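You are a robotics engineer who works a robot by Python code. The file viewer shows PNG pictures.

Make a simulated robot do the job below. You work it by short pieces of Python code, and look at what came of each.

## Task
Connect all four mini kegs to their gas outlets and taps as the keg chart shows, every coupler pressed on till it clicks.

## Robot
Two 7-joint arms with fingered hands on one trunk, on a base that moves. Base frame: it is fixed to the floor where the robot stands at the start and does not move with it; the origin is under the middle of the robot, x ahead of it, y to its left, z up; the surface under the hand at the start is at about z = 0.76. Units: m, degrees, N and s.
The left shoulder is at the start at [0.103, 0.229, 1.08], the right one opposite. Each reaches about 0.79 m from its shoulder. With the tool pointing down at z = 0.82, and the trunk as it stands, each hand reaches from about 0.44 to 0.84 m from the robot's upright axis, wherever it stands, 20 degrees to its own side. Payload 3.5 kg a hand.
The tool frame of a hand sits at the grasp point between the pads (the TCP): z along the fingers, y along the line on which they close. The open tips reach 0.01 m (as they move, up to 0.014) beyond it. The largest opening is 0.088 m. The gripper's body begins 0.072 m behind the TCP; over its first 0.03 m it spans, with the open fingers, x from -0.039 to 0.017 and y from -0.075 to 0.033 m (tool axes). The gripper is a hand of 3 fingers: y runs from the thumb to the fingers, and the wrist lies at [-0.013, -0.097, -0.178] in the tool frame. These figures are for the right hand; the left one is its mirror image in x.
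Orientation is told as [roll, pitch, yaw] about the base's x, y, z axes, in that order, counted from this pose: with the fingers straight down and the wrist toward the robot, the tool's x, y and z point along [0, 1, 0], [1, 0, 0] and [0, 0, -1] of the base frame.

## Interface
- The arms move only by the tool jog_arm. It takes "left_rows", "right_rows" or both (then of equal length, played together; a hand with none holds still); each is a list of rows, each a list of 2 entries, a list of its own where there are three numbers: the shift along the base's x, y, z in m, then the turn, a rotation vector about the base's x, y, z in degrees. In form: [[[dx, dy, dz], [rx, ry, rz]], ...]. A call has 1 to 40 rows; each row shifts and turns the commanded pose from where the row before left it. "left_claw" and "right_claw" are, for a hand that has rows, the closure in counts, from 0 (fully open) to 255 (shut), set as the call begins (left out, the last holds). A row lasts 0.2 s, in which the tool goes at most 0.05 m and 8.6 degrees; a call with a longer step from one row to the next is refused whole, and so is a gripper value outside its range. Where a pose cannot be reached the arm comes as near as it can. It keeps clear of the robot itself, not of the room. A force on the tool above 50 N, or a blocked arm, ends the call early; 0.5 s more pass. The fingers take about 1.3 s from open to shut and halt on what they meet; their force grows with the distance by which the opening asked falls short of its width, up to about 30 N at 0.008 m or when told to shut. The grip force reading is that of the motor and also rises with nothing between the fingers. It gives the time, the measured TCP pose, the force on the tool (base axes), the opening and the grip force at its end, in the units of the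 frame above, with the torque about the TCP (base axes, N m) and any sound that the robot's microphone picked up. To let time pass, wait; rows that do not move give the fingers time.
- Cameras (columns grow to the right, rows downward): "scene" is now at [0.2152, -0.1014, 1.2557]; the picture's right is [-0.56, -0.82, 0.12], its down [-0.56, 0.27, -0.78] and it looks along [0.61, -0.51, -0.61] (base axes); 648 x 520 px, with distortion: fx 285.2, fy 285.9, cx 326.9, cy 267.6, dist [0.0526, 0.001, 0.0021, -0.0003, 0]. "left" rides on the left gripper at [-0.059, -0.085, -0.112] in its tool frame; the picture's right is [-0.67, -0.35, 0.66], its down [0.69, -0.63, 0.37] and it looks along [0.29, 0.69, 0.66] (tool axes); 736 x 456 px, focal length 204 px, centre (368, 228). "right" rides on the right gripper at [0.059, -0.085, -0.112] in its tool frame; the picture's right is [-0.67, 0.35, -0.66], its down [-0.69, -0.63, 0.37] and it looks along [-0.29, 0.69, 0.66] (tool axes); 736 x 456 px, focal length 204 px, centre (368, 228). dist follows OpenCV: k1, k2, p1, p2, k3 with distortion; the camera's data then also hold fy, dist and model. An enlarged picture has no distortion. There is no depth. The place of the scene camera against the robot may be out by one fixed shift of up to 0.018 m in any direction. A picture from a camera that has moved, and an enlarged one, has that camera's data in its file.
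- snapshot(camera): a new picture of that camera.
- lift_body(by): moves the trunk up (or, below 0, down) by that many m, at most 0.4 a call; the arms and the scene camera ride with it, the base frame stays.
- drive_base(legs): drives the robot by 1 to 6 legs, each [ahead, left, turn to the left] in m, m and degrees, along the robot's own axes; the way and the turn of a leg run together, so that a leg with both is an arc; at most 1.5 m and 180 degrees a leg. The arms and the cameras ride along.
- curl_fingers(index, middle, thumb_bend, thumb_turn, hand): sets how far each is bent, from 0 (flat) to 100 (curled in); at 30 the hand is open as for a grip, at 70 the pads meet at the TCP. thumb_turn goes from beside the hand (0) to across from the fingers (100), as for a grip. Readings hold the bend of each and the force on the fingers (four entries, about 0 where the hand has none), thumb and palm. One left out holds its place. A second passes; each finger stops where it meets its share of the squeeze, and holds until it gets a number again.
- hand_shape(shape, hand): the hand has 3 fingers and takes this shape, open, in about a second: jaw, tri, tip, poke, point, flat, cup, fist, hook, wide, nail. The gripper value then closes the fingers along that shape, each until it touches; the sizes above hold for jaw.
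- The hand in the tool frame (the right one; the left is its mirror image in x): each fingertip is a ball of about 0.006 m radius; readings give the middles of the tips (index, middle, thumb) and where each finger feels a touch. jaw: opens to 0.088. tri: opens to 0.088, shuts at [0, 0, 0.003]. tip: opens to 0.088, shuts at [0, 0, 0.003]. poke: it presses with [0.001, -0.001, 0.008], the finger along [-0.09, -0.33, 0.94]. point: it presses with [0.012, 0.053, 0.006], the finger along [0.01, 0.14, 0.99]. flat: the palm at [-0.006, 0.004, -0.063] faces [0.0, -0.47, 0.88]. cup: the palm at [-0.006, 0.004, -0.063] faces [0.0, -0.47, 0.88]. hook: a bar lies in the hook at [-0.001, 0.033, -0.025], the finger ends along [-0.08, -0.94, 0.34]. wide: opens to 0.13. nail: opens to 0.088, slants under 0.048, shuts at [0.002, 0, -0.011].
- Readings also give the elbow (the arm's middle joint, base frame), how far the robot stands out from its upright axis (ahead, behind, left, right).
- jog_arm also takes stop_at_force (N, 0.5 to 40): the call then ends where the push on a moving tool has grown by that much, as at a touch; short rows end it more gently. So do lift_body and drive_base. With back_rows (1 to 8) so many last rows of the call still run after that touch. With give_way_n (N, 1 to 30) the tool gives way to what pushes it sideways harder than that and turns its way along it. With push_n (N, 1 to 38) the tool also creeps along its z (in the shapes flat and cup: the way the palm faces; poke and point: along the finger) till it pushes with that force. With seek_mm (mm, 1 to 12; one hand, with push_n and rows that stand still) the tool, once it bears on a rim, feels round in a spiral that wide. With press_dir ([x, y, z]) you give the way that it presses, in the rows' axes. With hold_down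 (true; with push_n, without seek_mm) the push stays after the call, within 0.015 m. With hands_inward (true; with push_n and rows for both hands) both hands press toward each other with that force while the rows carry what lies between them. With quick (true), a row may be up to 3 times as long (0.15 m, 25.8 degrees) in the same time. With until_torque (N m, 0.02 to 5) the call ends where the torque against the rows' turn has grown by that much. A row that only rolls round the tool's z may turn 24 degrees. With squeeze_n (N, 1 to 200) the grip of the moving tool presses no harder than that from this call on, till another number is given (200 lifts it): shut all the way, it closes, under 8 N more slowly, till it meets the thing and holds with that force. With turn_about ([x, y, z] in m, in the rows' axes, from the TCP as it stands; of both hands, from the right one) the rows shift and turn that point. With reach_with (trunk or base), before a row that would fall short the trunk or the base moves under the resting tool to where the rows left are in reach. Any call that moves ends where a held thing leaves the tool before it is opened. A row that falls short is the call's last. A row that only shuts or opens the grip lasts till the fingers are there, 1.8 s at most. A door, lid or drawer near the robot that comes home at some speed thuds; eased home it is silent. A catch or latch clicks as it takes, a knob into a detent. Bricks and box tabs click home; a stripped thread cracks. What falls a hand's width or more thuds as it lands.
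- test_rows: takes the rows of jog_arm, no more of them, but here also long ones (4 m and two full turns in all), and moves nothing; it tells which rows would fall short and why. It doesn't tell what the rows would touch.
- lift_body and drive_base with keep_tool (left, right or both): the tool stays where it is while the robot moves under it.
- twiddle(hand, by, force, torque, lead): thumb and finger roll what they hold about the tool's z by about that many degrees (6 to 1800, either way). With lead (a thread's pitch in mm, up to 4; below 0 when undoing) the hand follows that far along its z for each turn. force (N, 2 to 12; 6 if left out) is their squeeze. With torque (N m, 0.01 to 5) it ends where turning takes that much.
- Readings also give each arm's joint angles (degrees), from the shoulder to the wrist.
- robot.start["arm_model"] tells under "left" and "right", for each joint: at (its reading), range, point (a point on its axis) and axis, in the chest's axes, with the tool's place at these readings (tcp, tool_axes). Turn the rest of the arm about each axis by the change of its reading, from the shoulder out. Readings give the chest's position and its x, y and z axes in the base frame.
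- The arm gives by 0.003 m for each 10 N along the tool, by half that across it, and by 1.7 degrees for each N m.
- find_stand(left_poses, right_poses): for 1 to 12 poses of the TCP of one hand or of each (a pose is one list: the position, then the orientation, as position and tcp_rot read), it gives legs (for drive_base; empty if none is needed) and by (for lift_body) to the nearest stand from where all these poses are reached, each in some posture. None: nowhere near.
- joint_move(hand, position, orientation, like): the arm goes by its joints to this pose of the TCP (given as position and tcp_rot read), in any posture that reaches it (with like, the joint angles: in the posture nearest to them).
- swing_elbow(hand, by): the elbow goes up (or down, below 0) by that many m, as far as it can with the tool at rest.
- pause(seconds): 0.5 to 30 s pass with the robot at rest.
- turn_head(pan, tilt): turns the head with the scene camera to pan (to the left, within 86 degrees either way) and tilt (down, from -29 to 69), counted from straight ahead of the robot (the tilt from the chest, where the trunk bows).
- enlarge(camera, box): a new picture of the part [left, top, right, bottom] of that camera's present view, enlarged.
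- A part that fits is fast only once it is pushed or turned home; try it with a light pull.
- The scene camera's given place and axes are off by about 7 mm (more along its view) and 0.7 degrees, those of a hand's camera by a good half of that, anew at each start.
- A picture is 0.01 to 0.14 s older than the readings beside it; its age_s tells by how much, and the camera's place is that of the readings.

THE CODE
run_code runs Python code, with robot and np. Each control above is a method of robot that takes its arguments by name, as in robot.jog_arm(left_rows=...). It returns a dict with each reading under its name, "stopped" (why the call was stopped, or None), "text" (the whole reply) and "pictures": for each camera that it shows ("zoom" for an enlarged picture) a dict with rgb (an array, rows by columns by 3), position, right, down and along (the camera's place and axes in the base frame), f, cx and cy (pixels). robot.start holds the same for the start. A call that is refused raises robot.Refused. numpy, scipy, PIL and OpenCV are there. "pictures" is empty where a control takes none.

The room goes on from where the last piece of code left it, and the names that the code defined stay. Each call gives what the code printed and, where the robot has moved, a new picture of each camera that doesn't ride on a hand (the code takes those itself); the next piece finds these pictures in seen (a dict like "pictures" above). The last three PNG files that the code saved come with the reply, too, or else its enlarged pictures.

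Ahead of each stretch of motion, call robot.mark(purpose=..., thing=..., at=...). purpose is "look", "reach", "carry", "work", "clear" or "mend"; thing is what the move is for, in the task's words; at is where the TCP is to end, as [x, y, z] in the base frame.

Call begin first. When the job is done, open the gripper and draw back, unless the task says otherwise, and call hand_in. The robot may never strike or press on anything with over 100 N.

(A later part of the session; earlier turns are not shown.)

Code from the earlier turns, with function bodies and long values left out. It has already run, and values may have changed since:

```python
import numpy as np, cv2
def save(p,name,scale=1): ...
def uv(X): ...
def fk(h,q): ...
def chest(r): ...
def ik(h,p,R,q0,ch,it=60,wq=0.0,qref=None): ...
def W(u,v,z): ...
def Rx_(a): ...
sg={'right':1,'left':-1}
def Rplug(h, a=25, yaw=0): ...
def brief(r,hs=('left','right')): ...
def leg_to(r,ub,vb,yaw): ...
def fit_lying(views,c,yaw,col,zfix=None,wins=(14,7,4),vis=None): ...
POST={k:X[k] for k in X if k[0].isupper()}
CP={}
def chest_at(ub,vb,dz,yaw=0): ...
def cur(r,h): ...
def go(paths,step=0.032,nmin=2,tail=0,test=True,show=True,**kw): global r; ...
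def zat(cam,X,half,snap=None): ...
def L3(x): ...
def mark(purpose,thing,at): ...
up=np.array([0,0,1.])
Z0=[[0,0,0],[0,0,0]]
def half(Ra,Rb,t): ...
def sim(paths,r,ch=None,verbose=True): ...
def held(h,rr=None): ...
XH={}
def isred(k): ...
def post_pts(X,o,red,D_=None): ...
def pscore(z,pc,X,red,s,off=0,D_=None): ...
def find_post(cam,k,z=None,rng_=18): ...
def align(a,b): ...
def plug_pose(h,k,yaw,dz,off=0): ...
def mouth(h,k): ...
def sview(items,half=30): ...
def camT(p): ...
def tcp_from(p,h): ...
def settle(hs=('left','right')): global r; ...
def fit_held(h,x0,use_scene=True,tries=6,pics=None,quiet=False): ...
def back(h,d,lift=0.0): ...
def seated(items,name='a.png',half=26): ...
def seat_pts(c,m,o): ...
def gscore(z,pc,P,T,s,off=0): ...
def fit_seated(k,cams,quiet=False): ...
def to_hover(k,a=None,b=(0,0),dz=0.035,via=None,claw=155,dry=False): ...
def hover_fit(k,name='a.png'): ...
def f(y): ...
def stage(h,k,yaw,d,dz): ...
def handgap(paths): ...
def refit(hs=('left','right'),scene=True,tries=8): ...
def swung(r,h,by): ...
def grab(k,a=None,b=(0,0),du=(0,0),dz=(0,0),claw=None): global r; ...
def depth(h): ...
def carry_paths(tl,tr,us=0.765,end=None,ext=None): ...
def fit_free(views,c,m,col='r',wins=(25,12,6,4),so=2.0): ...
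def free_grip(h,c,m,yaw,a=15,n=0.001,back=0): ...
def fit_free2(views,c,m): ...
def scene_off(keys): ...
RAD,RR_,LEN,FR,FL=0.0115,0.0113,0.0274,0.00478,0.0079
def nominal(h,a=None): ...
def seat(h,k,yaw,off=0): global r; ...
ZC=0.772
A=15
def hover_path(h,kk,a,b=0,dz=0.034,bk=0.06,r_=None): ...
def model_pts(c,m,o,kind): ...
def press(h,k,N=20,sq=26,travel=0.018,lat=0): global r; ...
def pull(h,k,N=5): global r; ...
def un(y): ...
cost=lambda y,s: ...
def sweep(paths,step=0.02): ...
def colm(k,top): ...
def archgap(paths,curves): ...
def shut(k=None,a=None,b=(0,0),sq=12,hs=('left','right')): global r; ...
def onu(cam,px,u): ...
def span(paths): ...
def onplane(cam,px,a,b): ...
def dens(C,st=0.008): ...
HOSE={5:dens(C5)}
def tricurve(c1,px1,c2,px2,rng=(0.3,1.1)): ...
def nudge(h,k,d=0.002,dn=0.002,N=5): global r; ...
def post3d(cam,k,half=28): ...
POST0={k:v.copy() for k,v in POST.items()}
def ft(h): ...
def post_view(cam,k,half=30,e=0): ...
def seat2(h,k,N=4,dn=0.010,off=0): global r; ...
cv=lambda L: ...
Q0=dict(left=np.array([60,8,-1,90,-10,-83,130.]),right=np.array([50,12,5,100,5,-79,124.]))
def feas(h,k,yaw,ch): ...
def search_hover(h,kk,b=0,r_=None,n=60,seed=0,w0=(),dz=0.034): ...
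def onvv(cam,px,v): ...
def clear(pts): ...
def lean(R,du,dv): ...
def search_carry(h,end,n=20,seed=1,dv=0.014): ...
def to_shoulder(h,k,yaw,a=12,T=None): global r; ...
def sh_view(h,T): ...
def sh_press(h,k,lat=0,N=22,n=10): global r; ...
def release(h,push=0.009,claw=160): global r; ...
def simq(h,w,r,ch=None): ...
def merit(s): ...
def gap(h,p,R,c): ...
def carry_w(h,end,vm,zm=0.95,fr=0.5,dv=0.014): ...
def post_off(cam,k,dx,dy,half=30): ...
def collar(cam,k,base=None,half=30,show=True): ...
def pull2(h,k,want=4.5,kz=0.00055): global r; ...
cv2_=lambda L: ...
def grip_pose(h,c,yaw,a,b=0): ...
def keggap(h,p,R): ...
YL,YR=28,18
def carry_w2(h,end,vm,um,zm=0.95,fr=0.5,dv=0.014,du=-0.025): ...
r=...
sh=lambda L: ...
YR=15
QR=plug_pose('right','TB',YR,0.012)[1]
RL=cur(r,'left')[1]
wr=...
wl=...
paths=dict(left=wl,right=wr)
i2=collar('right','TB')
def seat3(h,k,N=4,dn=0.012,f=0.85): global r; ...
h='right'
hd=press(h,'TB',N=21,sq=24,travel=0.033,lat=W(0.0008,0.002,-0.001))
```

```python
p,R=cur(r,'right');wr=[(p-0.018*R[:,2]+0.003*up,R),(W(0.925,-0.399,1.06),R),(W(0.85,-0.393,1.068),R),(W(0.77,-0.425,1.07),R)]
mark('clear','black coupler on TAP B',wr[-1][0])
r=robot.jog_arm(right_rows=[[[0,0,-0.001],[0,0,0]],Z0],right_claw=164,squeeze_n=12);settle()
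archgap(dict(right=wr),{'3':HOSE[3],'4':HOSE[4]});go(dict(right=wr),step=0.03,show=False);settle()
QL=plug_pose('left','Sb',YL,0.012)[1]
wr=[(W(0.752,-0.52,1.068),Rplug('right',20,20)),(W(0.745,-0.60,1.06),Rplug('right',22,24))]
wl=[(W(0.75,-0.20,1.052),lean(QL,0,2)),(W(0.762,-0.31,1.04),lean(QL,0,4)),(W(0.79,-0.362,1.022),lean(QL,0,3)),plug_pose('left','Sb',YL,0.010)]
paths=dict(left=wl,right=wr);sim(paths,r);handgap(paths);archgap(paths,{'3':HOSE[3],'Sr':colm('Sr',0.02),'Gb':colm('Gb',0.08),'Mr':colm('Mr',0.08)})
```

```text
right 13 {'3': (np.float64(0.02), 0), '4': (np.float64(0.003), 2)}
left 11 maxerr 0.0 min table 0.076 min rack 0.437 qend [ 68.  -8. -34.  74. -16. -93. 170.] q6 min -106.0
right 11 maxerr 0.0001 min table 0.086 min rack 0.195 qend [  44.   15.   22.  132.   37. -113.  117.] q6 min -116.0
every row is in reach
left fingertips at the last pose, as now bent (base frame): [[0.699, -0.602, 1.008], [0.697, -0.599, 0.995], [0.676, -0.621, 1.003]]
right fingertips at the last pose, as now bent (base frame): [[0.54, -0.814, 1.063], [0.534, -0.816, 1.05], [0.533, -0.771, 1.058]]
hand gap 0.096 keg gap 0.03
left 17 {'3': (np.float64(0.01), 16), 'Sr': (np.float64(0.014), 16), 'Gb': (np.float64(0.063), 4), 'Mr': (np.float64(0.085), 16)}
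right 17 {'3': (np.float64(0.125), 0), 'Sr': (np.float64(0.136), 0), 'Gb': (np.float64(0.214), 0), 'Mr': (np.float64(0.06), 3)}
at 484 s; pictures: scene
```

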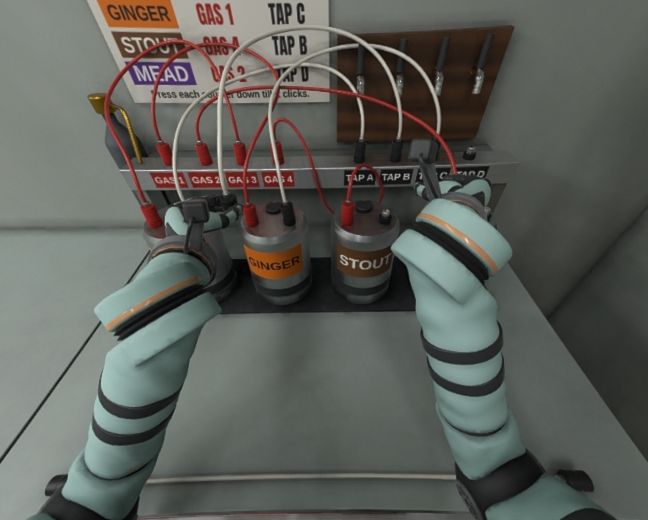

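```python
YL=32;QL=plug_pose('left','Sb',YL,0.012)[1]
wl=[(W(0.75,-0.20,1.052),lean(QL,0,2)),(W(0.762,-0.31,1.04),lean(QL,0,4)),(W(0.79,-0.358,1.022),lean(QL,0,3)),plug_pose('left','Sb',YL,0.010)]
mark('carry','white beer line: STOUT keg to TAP B',wl[-1][0])
go(dict(left=wl,right=wr),step=0.024,tail=1,left_claw=255,squeeze_n=11);settle()
h='left';refit((h,),scene=False,tries=3);depth(h);i1=collar(h,'Sb');print(mouth(h,'Sb'))
save(np.hstack([i1,fit_seated('TB',['scene'])]),'a.png')
```

```text
t 487.6 stopped None base [0.0823, -0.3074, -17.3] chest [0.119, -0.3244, 1.0922]
  left uvz [ 0.8388 -0.3767  1.0018] rot [-78.4, -1.7, 40.8] F [-0.6, -0.4, -1.2] open 0.0159 gf 7.7 elb [ 0.503 -0.123  0.932] q [69.1, -2.4, -39.0, 76.6, -8.7, -91.3, 171.7]
  right uvz [ 0.7439 -0.6003  1.0589] rot [67.9, 0.2, -83.1] F [0.1, 0.2, -0.1] open 0.0314 gf 0.1 elb [ 0.429 -0.605  0.857] q [40.8, 21.9, 18.2, 131.1, 39.6, -111.8, 123.8]
   err left [ 2.4 -0.9 -2.4] 0.3
   err right [-1.1 -0.3 -1.1] 0.3
   out [0.686, 0.26, 0.308, 0.396] {}
left in hand mm [ 0.8 -3.1  2.4] tilt [17.6 -3.8] off [2. 6.] score -55.9 tipdist [14.7 16.  14.8] along [-5.9  7.9 -0.7]
     mouths [(np.float64(-55.9), [13.8, -4.0, 6.5], [18.0, -4.0]), (np.float64(-52.8), [14.1, -3.5, 5.1], [14.0, -3.0]), (np.float64(-50.1), [14.1, -3.9, 5.3], [14.0, -5.0])]
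     [6.3, 2.1, 0.0, 0.1, 8.7, 0.1]
    left tips beyond the axis, mm (index, middle, thumb) [ 2.8 -2.3 -0.2]
Sb collar px (-4, 10) score 9.5 offset [-0.6 -0.4 -0.8]
(array([ 2.7, -3.2,  8.5]), array([ 4. , -4.8]))
TB mouth mm [  0.1   0.4 -11.5] top leans (u,v) deg [ 1.7 -1.3] offs [array([-1.,  9.])]
at 488 s; pictures: scene, l.png, a.png
```

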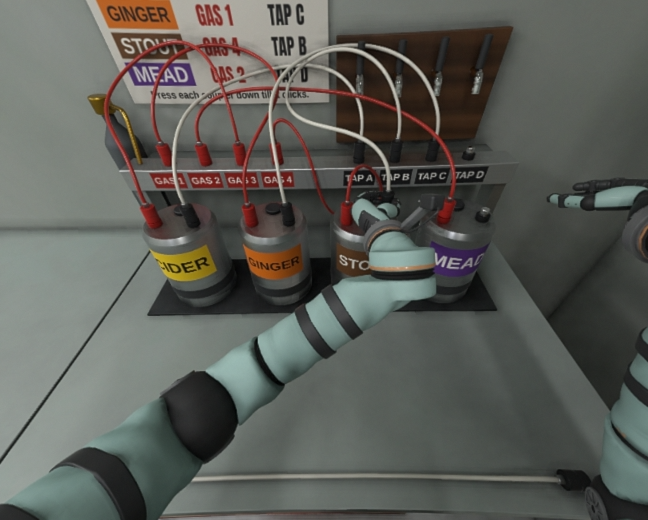

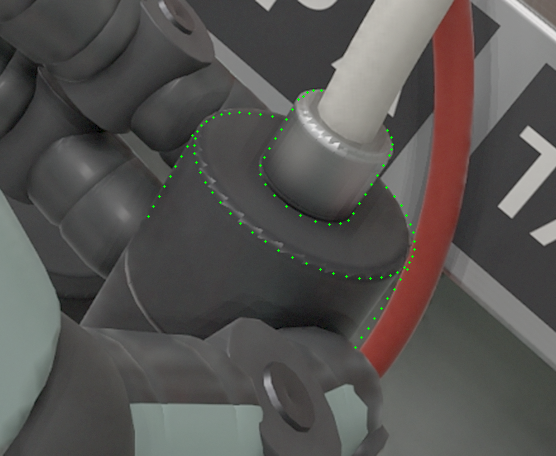

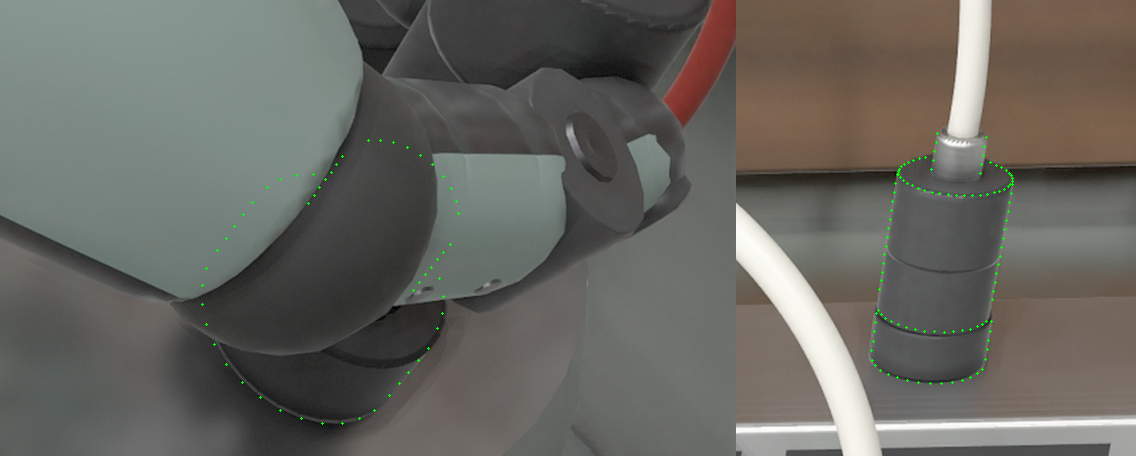

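```python
h='left'
mark('work','Stout keg beer coupler',plug_pose(h,'Sb',YL,-0.011)[0])
seat3('left','Sb')
refit(('left',))
print(mouth(h,'Sb'),depth(h))
```

```text
seat Sb 489.4 stopped in row 7 (le None ('F', array([-0.2, -3. ,  0. ]), 'M', array([-0.03,  0.04,  0.01])) [7.3, 2.3, 0.0, 0.1, 12.2, 0.0] mouth (array([-3.1,  1.8, -5.4]), array([ 0.8, -0.8]))
left in hand mm [ 0.4 -2.4  3.5] tilt [21.2 -2.8] off [ 5. -3.] score -77.7 tipdist [14.6 14.  15.5] along [-7.1  7.3 -1. ]
     mouths [(np.float64(-77.7), [13.1, -3.1, 8.5], [21.0, -3.0]), (np.float64(-77.6), [13.1, -3.4, 8.0], [21.0, -3.0]), (np.float64(-77.2), [13.1, -3.7, 6.8], [20.0, -3.0])]
     [7.3, 2.3, 0.0, 0.1, 12.2, 0.0]
    left tips beyond the axis, mm (index, middle, thumb) [ 2.9 -3.4 -1.3]
(array([-0.9,  1.5, -5.3]), array([ 4.4, -1.8])) None
at 489 s; pictures: scene, l.png
```

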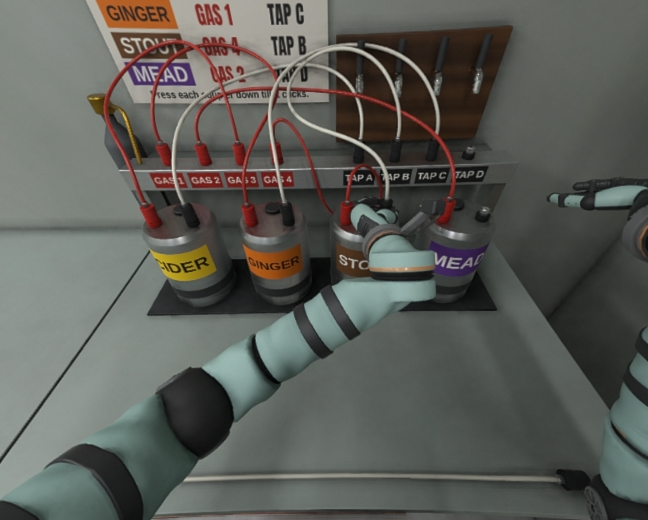

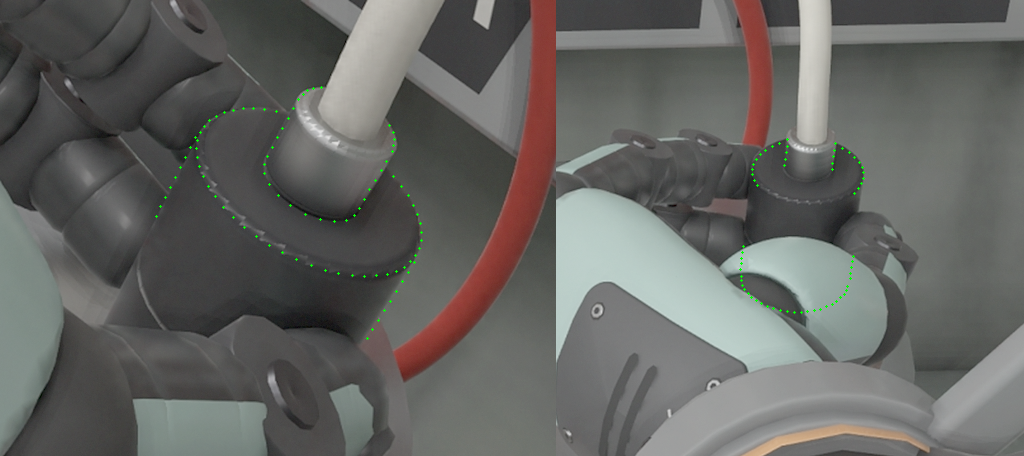

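```python
hd=press(h,'Sb',N=21,sq=26,travel=0.030,lat=W(-0.0008,-0.0013,-0.001))
refit(('left',));print(mouth(h,'Sb'));depth(h)
```

```text
press Sb stopped in row 7 (left hand): the force on the tool changed  HEARD None F [-2.2, 1.7, 4.1] [19.5, 7.9, 0.0, 0.0, 28.0, 0.0] 0.011
  mouth (array([ -0.2,   0.5, -10.5]), array([ 4.8, -2. ]))
left in hand mm [-2.8 -1.2  2.7] tilt [ 20.3 -10.2] off [-3. 18.] score -59.6 tipdist [13.3 13.2 13.3] along [-5.7 10.6 -0.1]
     mouths [(np.float64(-59.6), [9.8, -3.6, 7.4], [20.0, -10.0]), (np.float64(-51.0), [11.0, -3.1, 6.6], [15.0, -11.0]), (np.float64(-34.6), [13.4, -3.9, 7.4], [19.0, -8.0])]
     [19.5, 7.9, 0.0, 0.0, 28.0, 0.0]
(array([-0.6, -0. , -7.1]), array([ 0.1, -7.8]))
    left tips beyond the axis, mm (index, middle, thumb) [ 3.2 -3.7  0.9]
at 491 s; pictures: scene, l.png
```

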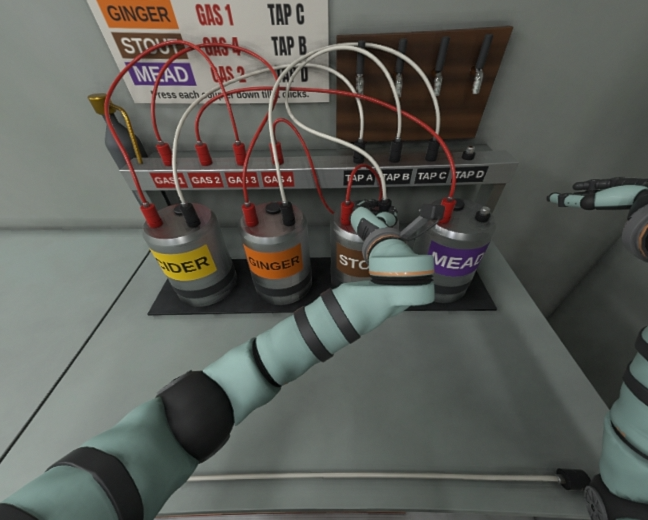

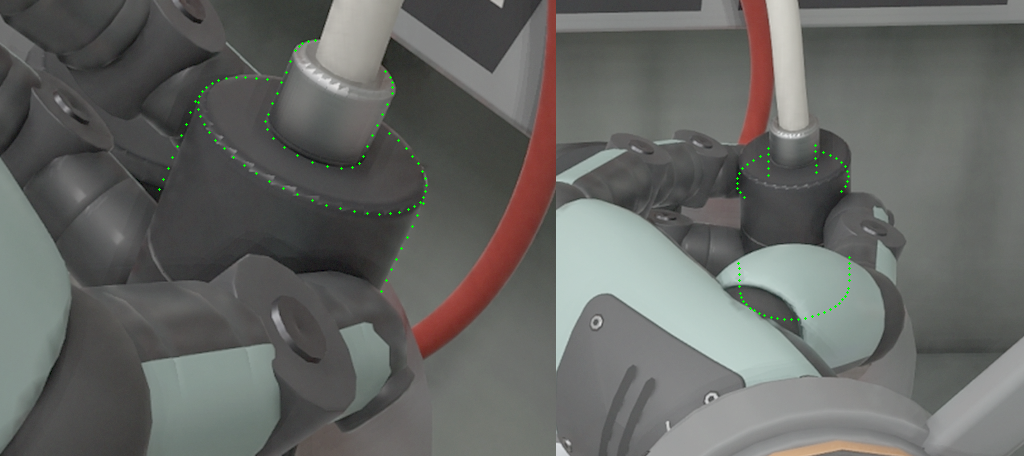

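```python
print(r['text'][:900])
refit(('left',),scene=False);print(mouth(h,'Sb'))
```

```text
t: 491.3
left_position: [0.6848, -0.6058, 0.9824]
left_tcp_rot: [-73.9, -3.8, 40.6]
left_ft_force: [-2.2, 1.7, 4.1]
left_moment: [0.0, 0.02, -0.02]
left_opening: 0.011
left_finger_force: 26.2
left_shape: jaw
left_bend: [61.0, 66.0, 61.0, 98.0]
left_finger forces: [19.5, 7.9, 0.0, 0.0, 28.0, 0.0]
left_fingertips: [[-0.007, 0.0125, 0.0046], [0.0104, 0.0094, 0.0036], [-0.0054, -0.0142, 0.0027]]
left_touch: [[-0.0068, 0.0107, 0.0041], [0.009, 0.0067, 0.0046], [-0.0048, -0.0125, 0.0025]]
left_joint angles: [68.9, -1.3, -41.2, 76.8, -4.8, -94.3, 170.4]
left_elbow: [0.4443, -0.2613, 0.9258]
right_position: [0.5327, -0.7949, 1.061]
right_tcp_rot: [67.8, 0.2, -83.0]
right_ft_force: [1.2, 0.5, -0.3]
right_moment: [-0.01, 0.0, 0.0]
right_opening: 0.0314
right_finger_force: 0.0
right_shape: jaw
right_bend: [56.0, 56.0, 56.0, 100.0]
right_finger forces: [0.0, 0.1, 0.0, 0.0, 0.1, 0.0]
right_fingertips
left in hand mm [-2.7 -0.9  3.1] tilt [ 20.6 -10.1] off [ 4. -3.] score -52.4 tipdist [12.9 13.  13.6] along [-5.8 10.4 -0.3]
     mouths [(np.float64(-52.4), [9.9, -3.3, 7.9], [21.0, -10.0]), (np.float64(-52.4), [9.9, -3.3, 7.9], [21.0, -10.0]), (np.float64(-52.2), [9.9, -3.3, 7.8], [21.0, -10.0])]
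     [19.5, 7.9, 0.0, 0.0, 28.0, 0.0]
(array([-0.1,  0. , -7.3]), array([ 0.4, -7.8]))
at 491 s; pictures: l.png
```

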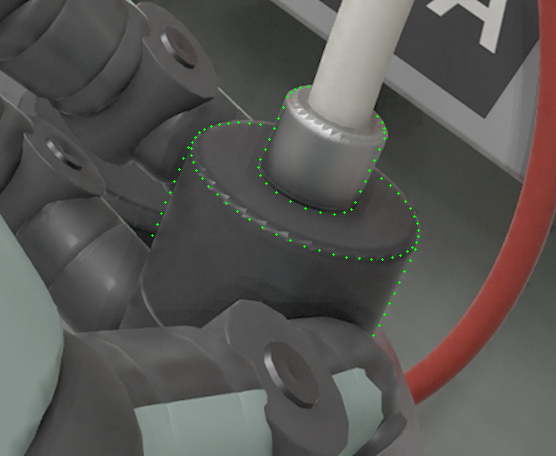

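```python
mark('work','Stout keg beer coupler',POST['Sb']+0.05*up)
T,g=to_shoulder(h,'Sb',YL)
sh_view(h,T)
```

```text
err [-1.3  2.1  1.1] None
[array([13.9, 16.4, 15. ]), array([12. , 18.1, -0.2]), array([-11.6, -20.9,   9.1])]
at 495 s; pictures: scene, a.png
```

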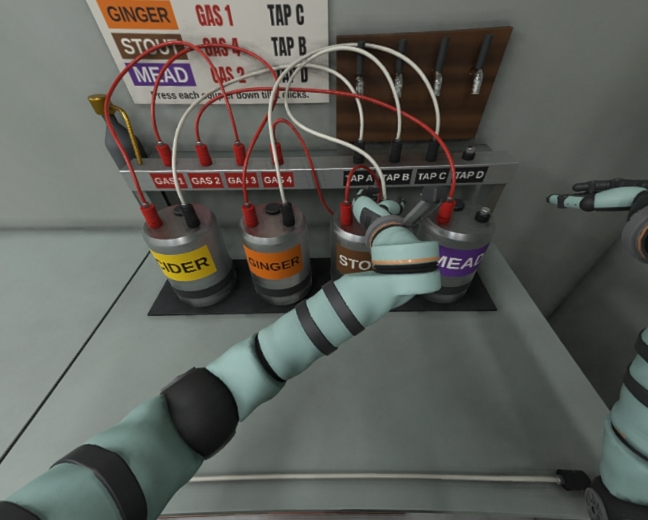

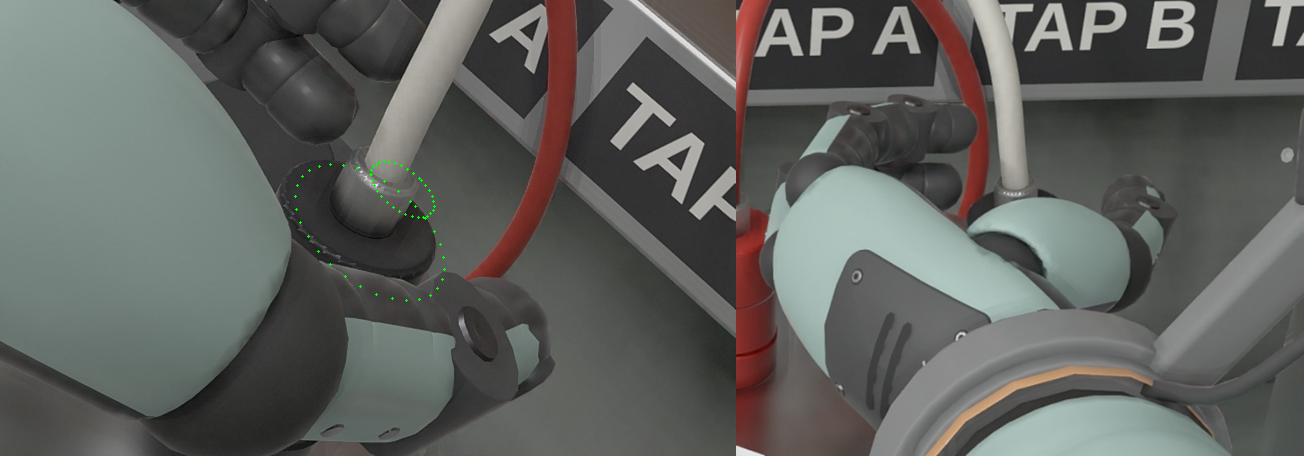

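```python
r=robot.curl_fingers(hand=h,index=67,thumb_bend=67);print(r[h+'_finger forces'],r[h+'_bend'])
sh_view(h,T)
```

```text
[0.1, 0.1, 0.0, 0.0, 0.0, 0.0] [65.0, 55.0, 67.0, 100.0]
[array([ 8.9,  6.6, 12.6]), array([12.7, 18.1, -1.3]), array([ -2.8, -11.2,  10.1])]
at 496 s; pictures: scene, a.png
```

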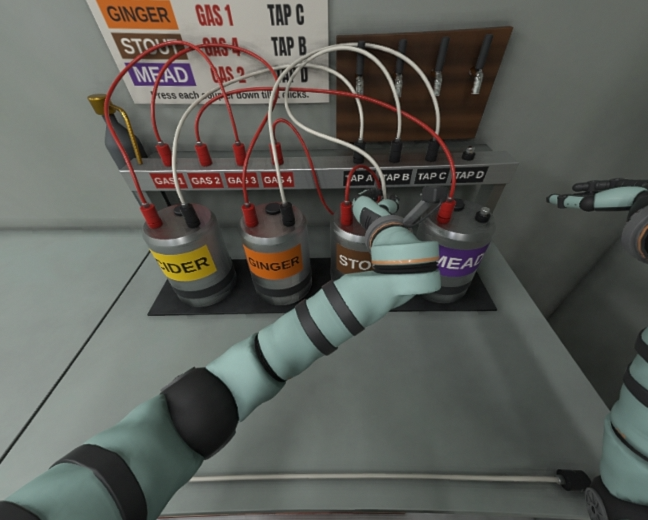

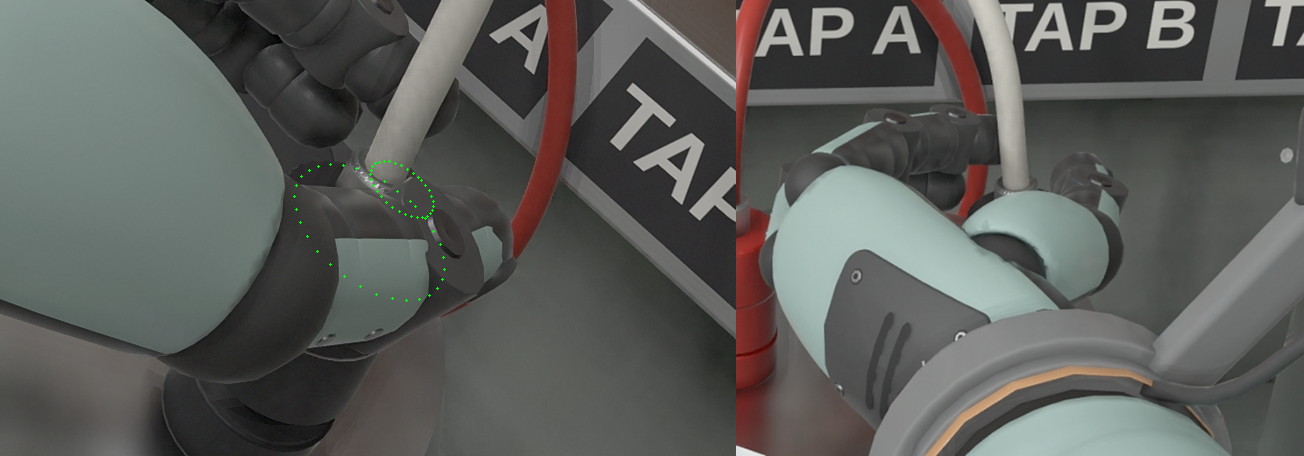

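```python
hd=sh_press(h,'Sb',lat=W(-0.0015,0.0018,0))
```

```text
497.9 stopped in row 8 (le HEARD snap ('F', array([ 0.9, -1.7,  6.7]), 'M', array([-0.14,  0.03,  0.01])) [1.9, 1.5, 0.0, 0.0, 7.9, 0.0] [[-0.0055, 0.0105, 0.0026], [0.0096, 0.0209, 0.0027], [-0.0035, -0.0119, 0.0038]] [67.0, 56.0, 68.0, 100.0]
at 498 s; pictures: scene, a.png
```

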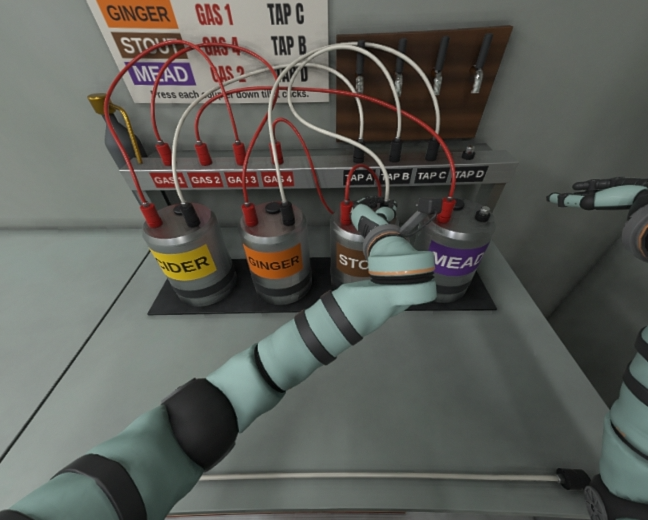

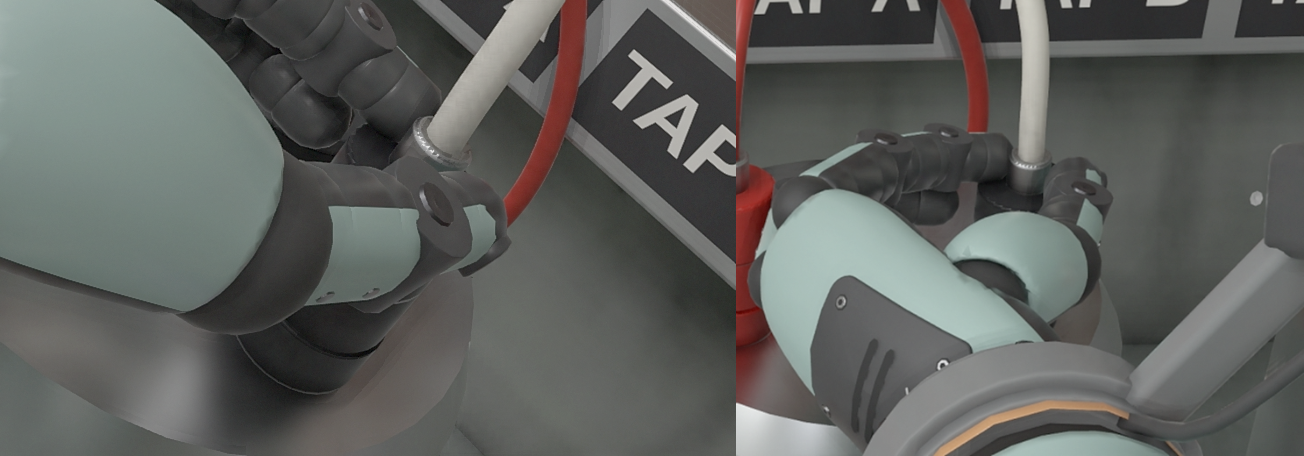

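```python
p,R=cur(r,'left')
w=[(p+0.004*up,R),(p+0.006*up-0.03*R[:,2],R),(W(0.715,-0.265,1.01),half(R,Rplug('left',25,20),1.0))]
sim({'left':w},r);handgap({'left':w})
mark('clear','Stout keg beer coupler',w[-1][0])
r=robot.jog_arm(left_rows=[[[0,0,0.004],[0,0,0]],Z0],left_claw=155,squeeze_n=12);settle(['left']);print(r['left_finger forces'],r['left_opening'],r.get('heard'))
go({'left':w[1:]},step=0.025);settle()
im=fit_seated('Sb',['scene','left']);save(im,'a.png')
```

```text
left 7 maxerr 0.0001 min table 0.093 min rack 0.457 qend [  50.  -11.  -31.  114.   -6. -129.  156.] q6 min -129.0
every row is in reach
left fingertips at the last pose, as now bent (base frame): [[0.616, -0.459, 1.01], [0.618, -0.446, 0.997], [0.603, -0.476, 1.008]]
hand gap 0.148 keg gap 0.031
[0.0, 7.1, 0.0, 0.1, 0.1, 0.0] 0.0222 None
t 501.4 stopped None base [0.0823, -0.3074, -17.3] chest [0.1201, -0.3241, 1.0901]
  left uvz [ 0.7154 -0.2602  1.0115] rot [-64.9, -0.5, 52.5] F [-0.1, 0.4, -0.2] open 0.0357 gf 0.0 elb [ 0.46  -0.099  0.871] q [54.7, -1.8, -35.7, 114.7, 12.0, -141.8, 171.6]
   err left [0.4 4.8 1.5] 0.5
   out [0.596, 0.26, 0.305, 0.396] {}
Sb mouth mm [  0.5   0.3 -12. ] top leans (u,v) deg [-1.5 -0.1] offs [array([16.,  2.]), array([-15., -19.])]
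at 501 s; pictures: scene, a.png
```

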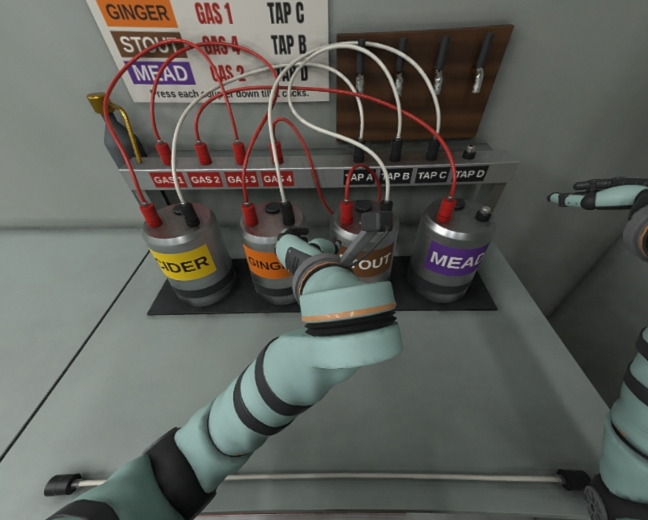

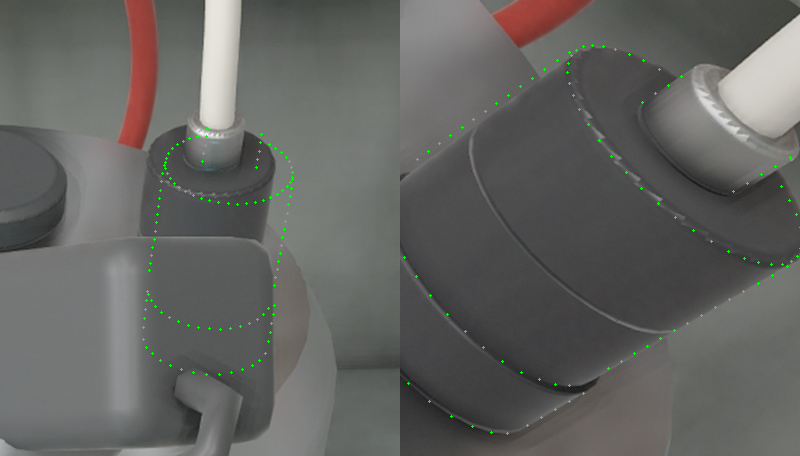

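```python
brief(r)
for ub,vb in ((0.075,-0.183),(0.06,-0.183),(0.075,-0.21),(0.05,-0.2)):
    ch=chest_at(ub,vb,0.03)
    for hh,kk in(('left','w1L'),('right','w1R')):
        p,R=grip_pose(hh,*CP[kk],A,0);q=np.array(r[hh+'_joint angles'])
        q=Q0[hh].copy()
        for i in range(4): q,e,er,pts=ik(hh,p,R,q,ch)
        print(ub,vb,hh,round(e,4),q.round(),clear(pts))
print(leg_to(r,0.075,-0.183,0))
```

```text
t 501.4 stopped None base [0.0823, -0.3074, -17.3] chest [0.1201, -0.3241, 1.0901]
  left uvz [ 0.7161 -0.26    1.0121] rot [-64.81265006516743, -0.473454332657677, 52.49008434207534] F [-0.1, 0.4, -0.2] open 0.0357 gf 0.0 elb [ 0.46  -0.099  0.871] q [54.7, -1.8, -35.7, 114.7, 12.0, -141.8, 171.6]
  right uvz [ 0.7445 -0.601   1.0592] rot [67.88180424220089, 0.15034244879286243, -83.00898733414387] F [0.5, -0.5, 0.3] open 0.0314 gf 0.0 elb [ 0.43  -0.603  0.856] q [41.0, 21.9, 18.2, 131.2, 39.7, -112.0, 123.8]
0.075 -0.183 left 0.0 [   8.   36.   -9.  138.   45. -114.   63.] (np.float64(0.185), np.float64(0.79))
0.075 -0.183 right 0.0 [ -2.  53.   7. 132.  53. -94.  51.] (np.float64(0.194), np.float64(0.101))
0.06 -0.183 left 0.0 [  11.   37.  -10.  135.   46. -114.   63.] (np.float64(0.186), np.float64(0.789))
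0.06 -0.183 right 0.0 [  1.  53.   5. 129.  54. -94.  51.] (np.float64(0.194), np.float64(0.1))
0.075 -0.21 left 0.0 [   5.   40.   -5.  137.   47. -108.   60.] (np.float64(0.19), np.float64(0.763))
0.075 -0.21 right 0.0 [  1.  51.   2. 134.  52. -99.  56.] (np.float64(0.193), np.float64(0.081))
0.05 -0.2 left 0.0 [  11.   39.   -8.  133.   47. -110.   61.] (np.float64(0.189), np.float64(0.772))
0.05 -0.2 right 0.0 [  5.  52.   1. 129.  53. -97.  54.] (np.float64(0.193), np.float64(0.088))
[-0.09498985009059165, 0.08601951763055814, 0.0]
at 501 s; pictures: none, as the robot has not moved
```

```python
mark('reach','last white beer line',grip_pose('left',*CP['w1L'],A,0)[0])
r=robot.drive_base(legs=[leg_to(r,0.072,-0.180,0)]);brief(r);settle()
wl=search_hover('left','w1L',0,n=30);wr=search_hover('right','w1R',0,n=40)
for w in (wl,wr): print([uv(x[0]).round(3) for x in w])
paths={'left':wl,'right':wr};sim(paths,r);handgap(paths)
```

```text
t 503.3 stopped None base [0.0147, -0.1947, -17.4] chest [0.0399, -0.2385, 1.0951]
  left uvz [ 0.6164 -0.1752  1.0141] rot [-64.8, -0.6, 52.5] F [-0.5, -0.9, 0.4] open 0.0357 gf 0.0 elb [0.36  0.01  0.865] q [52.5, 1.6, -34.0, 118.6, 13.5, -140.4, 170.6]
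  right uvz [ 0.6458 -0.5141  1.0606] rot [68.1, 0.3, -83.2] F [0.6, 0.7, -0.8] open 0.0314 gf 0.1 elb [ 0.342 -0.5    0.858] q [43.0, 19.9, 13.6, 132.0, 35.9, -114.7, 125.7]
left w1L 0 [0.48 0.52 0.33 0.75 0.82 0.07] {'err': np.float64(0.013), 'table': np.float64(0.126), 'rack': np.float64(0.552), 'q': array([   5.223,   28.91 ,   -4.954,  136.102,   41.58 , -111.2  ,   53.265]), 'q6': np.float64(-161.929), 'q7': np.float64(168.011), 'q2': np.float64(28.91), 'q4': np.float64(140.724)}
right w1R 0 [0.63 0.36 0.55 0.62 0.92 0.08] {'err': np.float64(0.0), 'table': np.float64(0.123), 'rack': np.float64(0.144), 'q': array([   2.644,   29.103,   14.808,  132.44 ,   50.528, -106.835,   34.572]), 'q6': np.float64(-137.906), 'q7': np.float64(124.378), 'q2': np.float64(38.138), 'q4': np.float64(140.253)}
[array([ 0.55 , -0.034,  0.958]), array([0.485, 0.067, 0.843]), array([0.48 , 0.094, 0.807])]
[array([ 0.543, -0.546,  0.946]), array([ 0.489, -0.594,  0.852]), array([ 0.484, -0.603,  0.807])]
left 24 maxerr 0.0107 min table 0.126 min rack 0.551 qend [   9.   26.   -1.  140.   50. -123.   56.] q6 min -162.0
right 24 maxerr 0.0002 min table 0.123 min rack 0.144 qend [   6.   32.   17.  136.   59. -117.   41.] q6 min -138.0
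every row is in reach
left fingertips at the last pose, as now bent (base frame): [[0.507, -0.062, 0.802], [0.511, -0.049, 0.805], [0.463, -0.044, 0.803]]
right fingertips at the last pose, as now bent (base frame): [[0.303, -0.72, 0.802], [0.3, -0.733, 0.806], [0.26, -0.712, 0.804]]
hand gap 0.196 keg gap 0.163
at 503 s; pictures: scene
```

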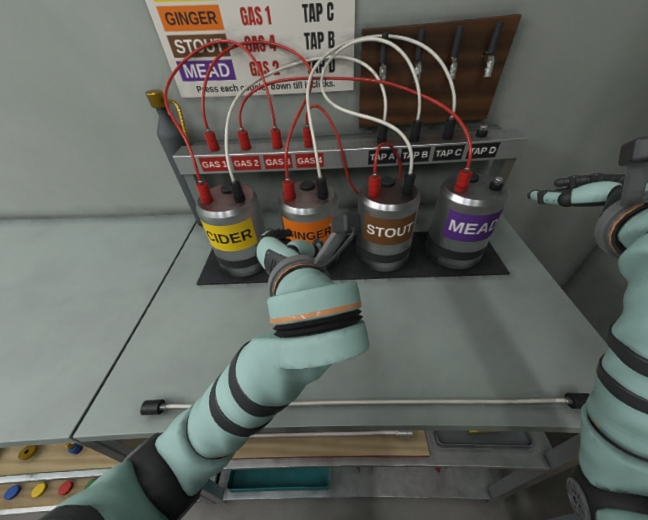

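```python
wl=search_hover('left','w1L',0,n=100,seed=3)
print([uv(x[0]).round(3) for x in wl])
paths={'left':wl[:2],'right':[wr[0],(W(0.50,-0.565,0.865),wr[1][1])]};sim(paths,r);handgap(paths)
```

```text
left w1L 0 [0.25 0.54 0.45 0.48 0.92 0.08] {'err': np.float64(0.013), 'table': np.float64(0.125), 'rack': np.float64(0.558), 'q': array([   5.5  ,   31.799,   -6.367,  136.121,   42.446, -110.753,   56.049]), 'q6': np.float64(-154.223), 'q7': np.float64(167.917), 'q2': np.float64(38.802), 'q4': np.float64(141.713)}
[array([ 0.582, -0.031,  0.943]), array([0.485, 0.067, 0.857]), array([0.48 , 0.094, 0.807])]
left 21 maxerr 0.0103 min table 0.125 min rack 0.556 qend [  20.   21.    0.  142.   65. -148.   72.] q6 min -148.0
right 21 maxerr 0.0002 min table 0.123 min rack 0.146 qend [  18.   40.   11.  139.   77. -138.   67.] q6 min -138.0
every row is in reach
left fingertips at the last pose, as now bent (base frame): [[0.504, -0.089, 0.853], [0.507, -0.076, 0.856], [0.46, -0.072, 0.853]]
right fingertips at the last pose, as now bent (base frame): [[0.329, -0.689, 0.861], [0.326, -0.703, 0.864], [0.287, -0.681, 0.862]]
hand gap 0.202 keg gap 0.163
at 503 s; pictures: scene
```

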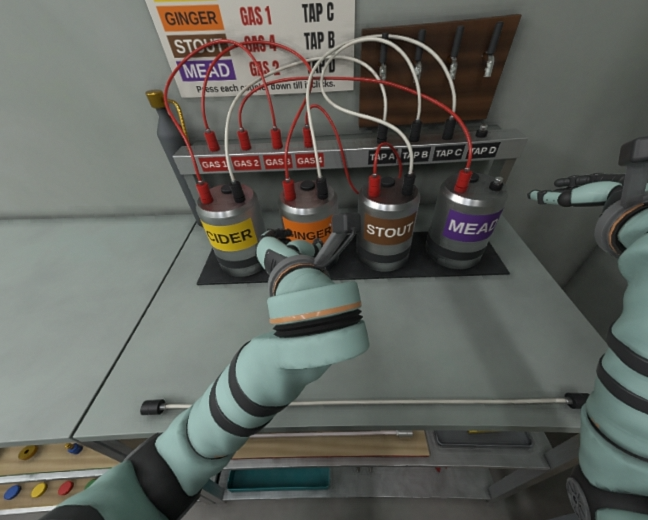

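```python
gl=grip_pose('left',*CP['w1L'],A,0);gr=grip_pose('right',*CP['w1R'],A,0)
paths={'left':[wl[0],(wl[1][0],gl[1])],'right':[wr[0],(W(0.492,-0.58,0.855),gr[1])]};sim(paths,r)
go(paths,left_claw=160,right_claw=160);ch=chest(r)
print(clear(fk('right',r['right_joint angles'])[2]@ch[1].T+ch[0]))
```

```text
left 22 maxerr 0.0066 min table 0.125 min rack 0.556 qend [  21.   20.   -0.  142.   67. -152.   71.] q6 min -152.0
right 22 maxerr 0.0001 min table 0.123 min rack 0.146 qend [  14.   39.   14.  139.   74. -134.   60.] q6 min -138.0
every row is in reach
left fingertips at the last pose, as now bent (base frame): [[0.503, -0.089, 0.852], [0.507, -0.077, 0.856], [0.46, -0.071, 0.854]]
right fingertips at the last pose, as now bent (base frame): [[0.317, -0.701, 0.851], [0.314, -0.714, 0.854], [0.275, -0.693, 0.852]]
t 509.1 stopped None base [0.0147, -0.1948, -17.4] chest [0.0394, -0.2366, 1.0945]
  left uvz [0.484  0.0684 0.8567] rot [15.0, 0.3, -16.7] F [1.0, 0.1, -0.3] open 0.033 gf 0.0 elb [0.241 0.276 0.897] q [23.5, 51.3, -15.1, 143.1, 73.6, -134.3, 92.3]
  right uvz [ 0.4892 -0.5784  0.8558] rot [-14.3, -0.3, -16.9] F [-0.8, -0.7, 0.2] open 0.0325 gf 0.0 elb [ 0.188 -0.637  0.871] q [11.5, 44.2, 11.9, 138.7, 72.0, -125.9, 60.2]
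   err left [-1.2  1.3 -0.4] 0.4
   err right [-2.8  1.6  0.8] 0.9
   out [0.469, 0.264, 0.507, 0.553] {}
(np.float64(0.216), np.float64(0.126))
at 509 s; pictures: scene
```

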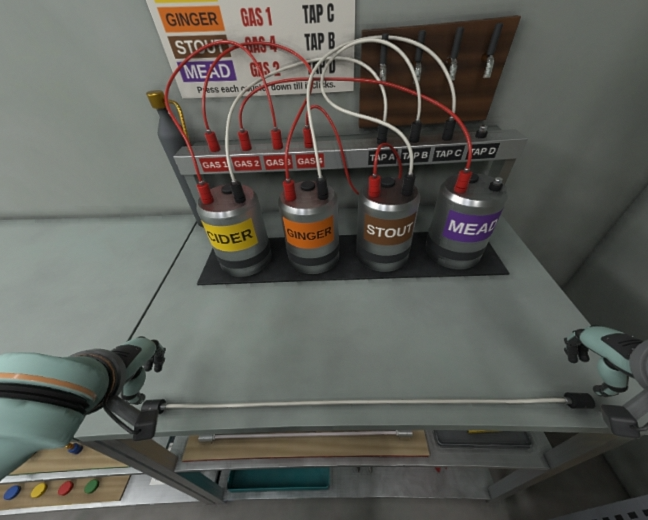

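```python
settle()
print(simq('right',[(gr[0]+0.034*up,gr[1]),gr],r))
for kk in ('w1L','w1R'):pass
vis={}
for hh in('left','right'):
    kk='w1'+hh[0].upper();z=zat(hh,CP[kk][0]+0.015*up,60)
    c,yw,e,E=fit_lying([(z,hh)],*CP[kk],'w',zfix=ZC,vis=vis,wins=(20,10,5));print(kk,uv(c),uv(CP[kk][0]),round(yw,1),round(e,2),len(E[0]))
save(np.hstack(list(vis.values())),'a.png')
```

```text
{'err': np.float64(4.851512573202597e-05), 'table': np.float64(0.187), 'rack': np.float64(0.13), 'q': array([   0.9513,   36.8084,   11.4853,  132.0234,   51.7501, -103.1804,   40.4788]), 'q6': np.float64(-119.92586701497008), 'q7': np.float64(53.53146562809032), 'q2': np.float64(38.03602910324084), 'q4': np.float64(137.57019196548083)}
w1L [0.4794 0.097  0.772 ] [0.4803 0.0969 0.7716] 1.0 0.89 57
w1R [ 0.4834 -0.6035  0.772 ] [ 0.4838 -0.6059  0.7716] 0.3 0.81 57
at 509 s; pictures: a.png
```

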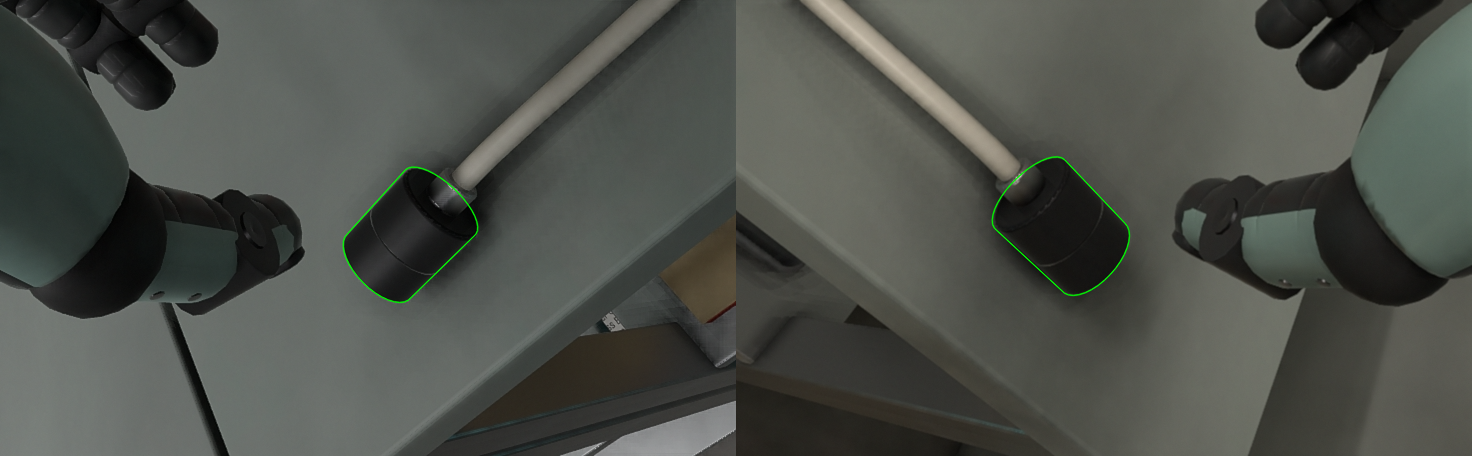

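```python
CP['w1L']=(W(0.4798,0.097,ZC),0.3);CP['w1R']=(W(0.4836,-0.604,ZC),0.0)
gl=grip_pose('left',*CP['w1L'],A,0);gr=grip_pose('right',*CP['w1R'],A,0)
go({'left':[(gl[0]+0.034*up,gl[1])],'right':[(gr[0]+0.034*up,gr[1])]},step=0.025,tail=1);settle()
hover_fit('w1')
```

```text
t 510.2 stopped None base [0.0147, -0.1948, -17.4] chest [0.0393, -0.2366, 1.0945]
  left uvz [0.4829 0.0922 0.8056] rot [15.0, 0.0, -17.3] F [0.6, -0.2, 0.9] open 0.033 gf 0.0 elb [0.198 0.292 0.905] q [14.1, 55.2, -17.1, 138.6, 55.1, -111.0, 79.0]
  right uvz [ 0.4834 -0.6042  0.8086] rot [-15.3, -0.1, -17.6] F [-0.1, 0.3, -0.4] open 0.0325 gf 0.0 elb [ 0.145 -0.615  0.853] q [4.1, 39.0, 13.7, 134.5, 59.1, -111.9, 45.4]
   err left [ 3.1 -1.8 -1.5] 0.3
   err right [-0.2 -3.2  1.5] 0.4
   out [0.464, 0.264, 0.527, 0.533] {}
w1L [0.4786 0.0967 0.772 ] was [0.4798 0.097  0.772 ] 0.1 1.11 49 clear (np.float64(0.215), np.float64(0.781))
w1R [ 0.4845 -0.6052  0.772 ] was [ 0.4836 -0.604   0.772 ] 1.1 0.69 57 clear (np.float64(0.205), np.float64(0.144))
at 510 s; pictures: scene, a.png
```

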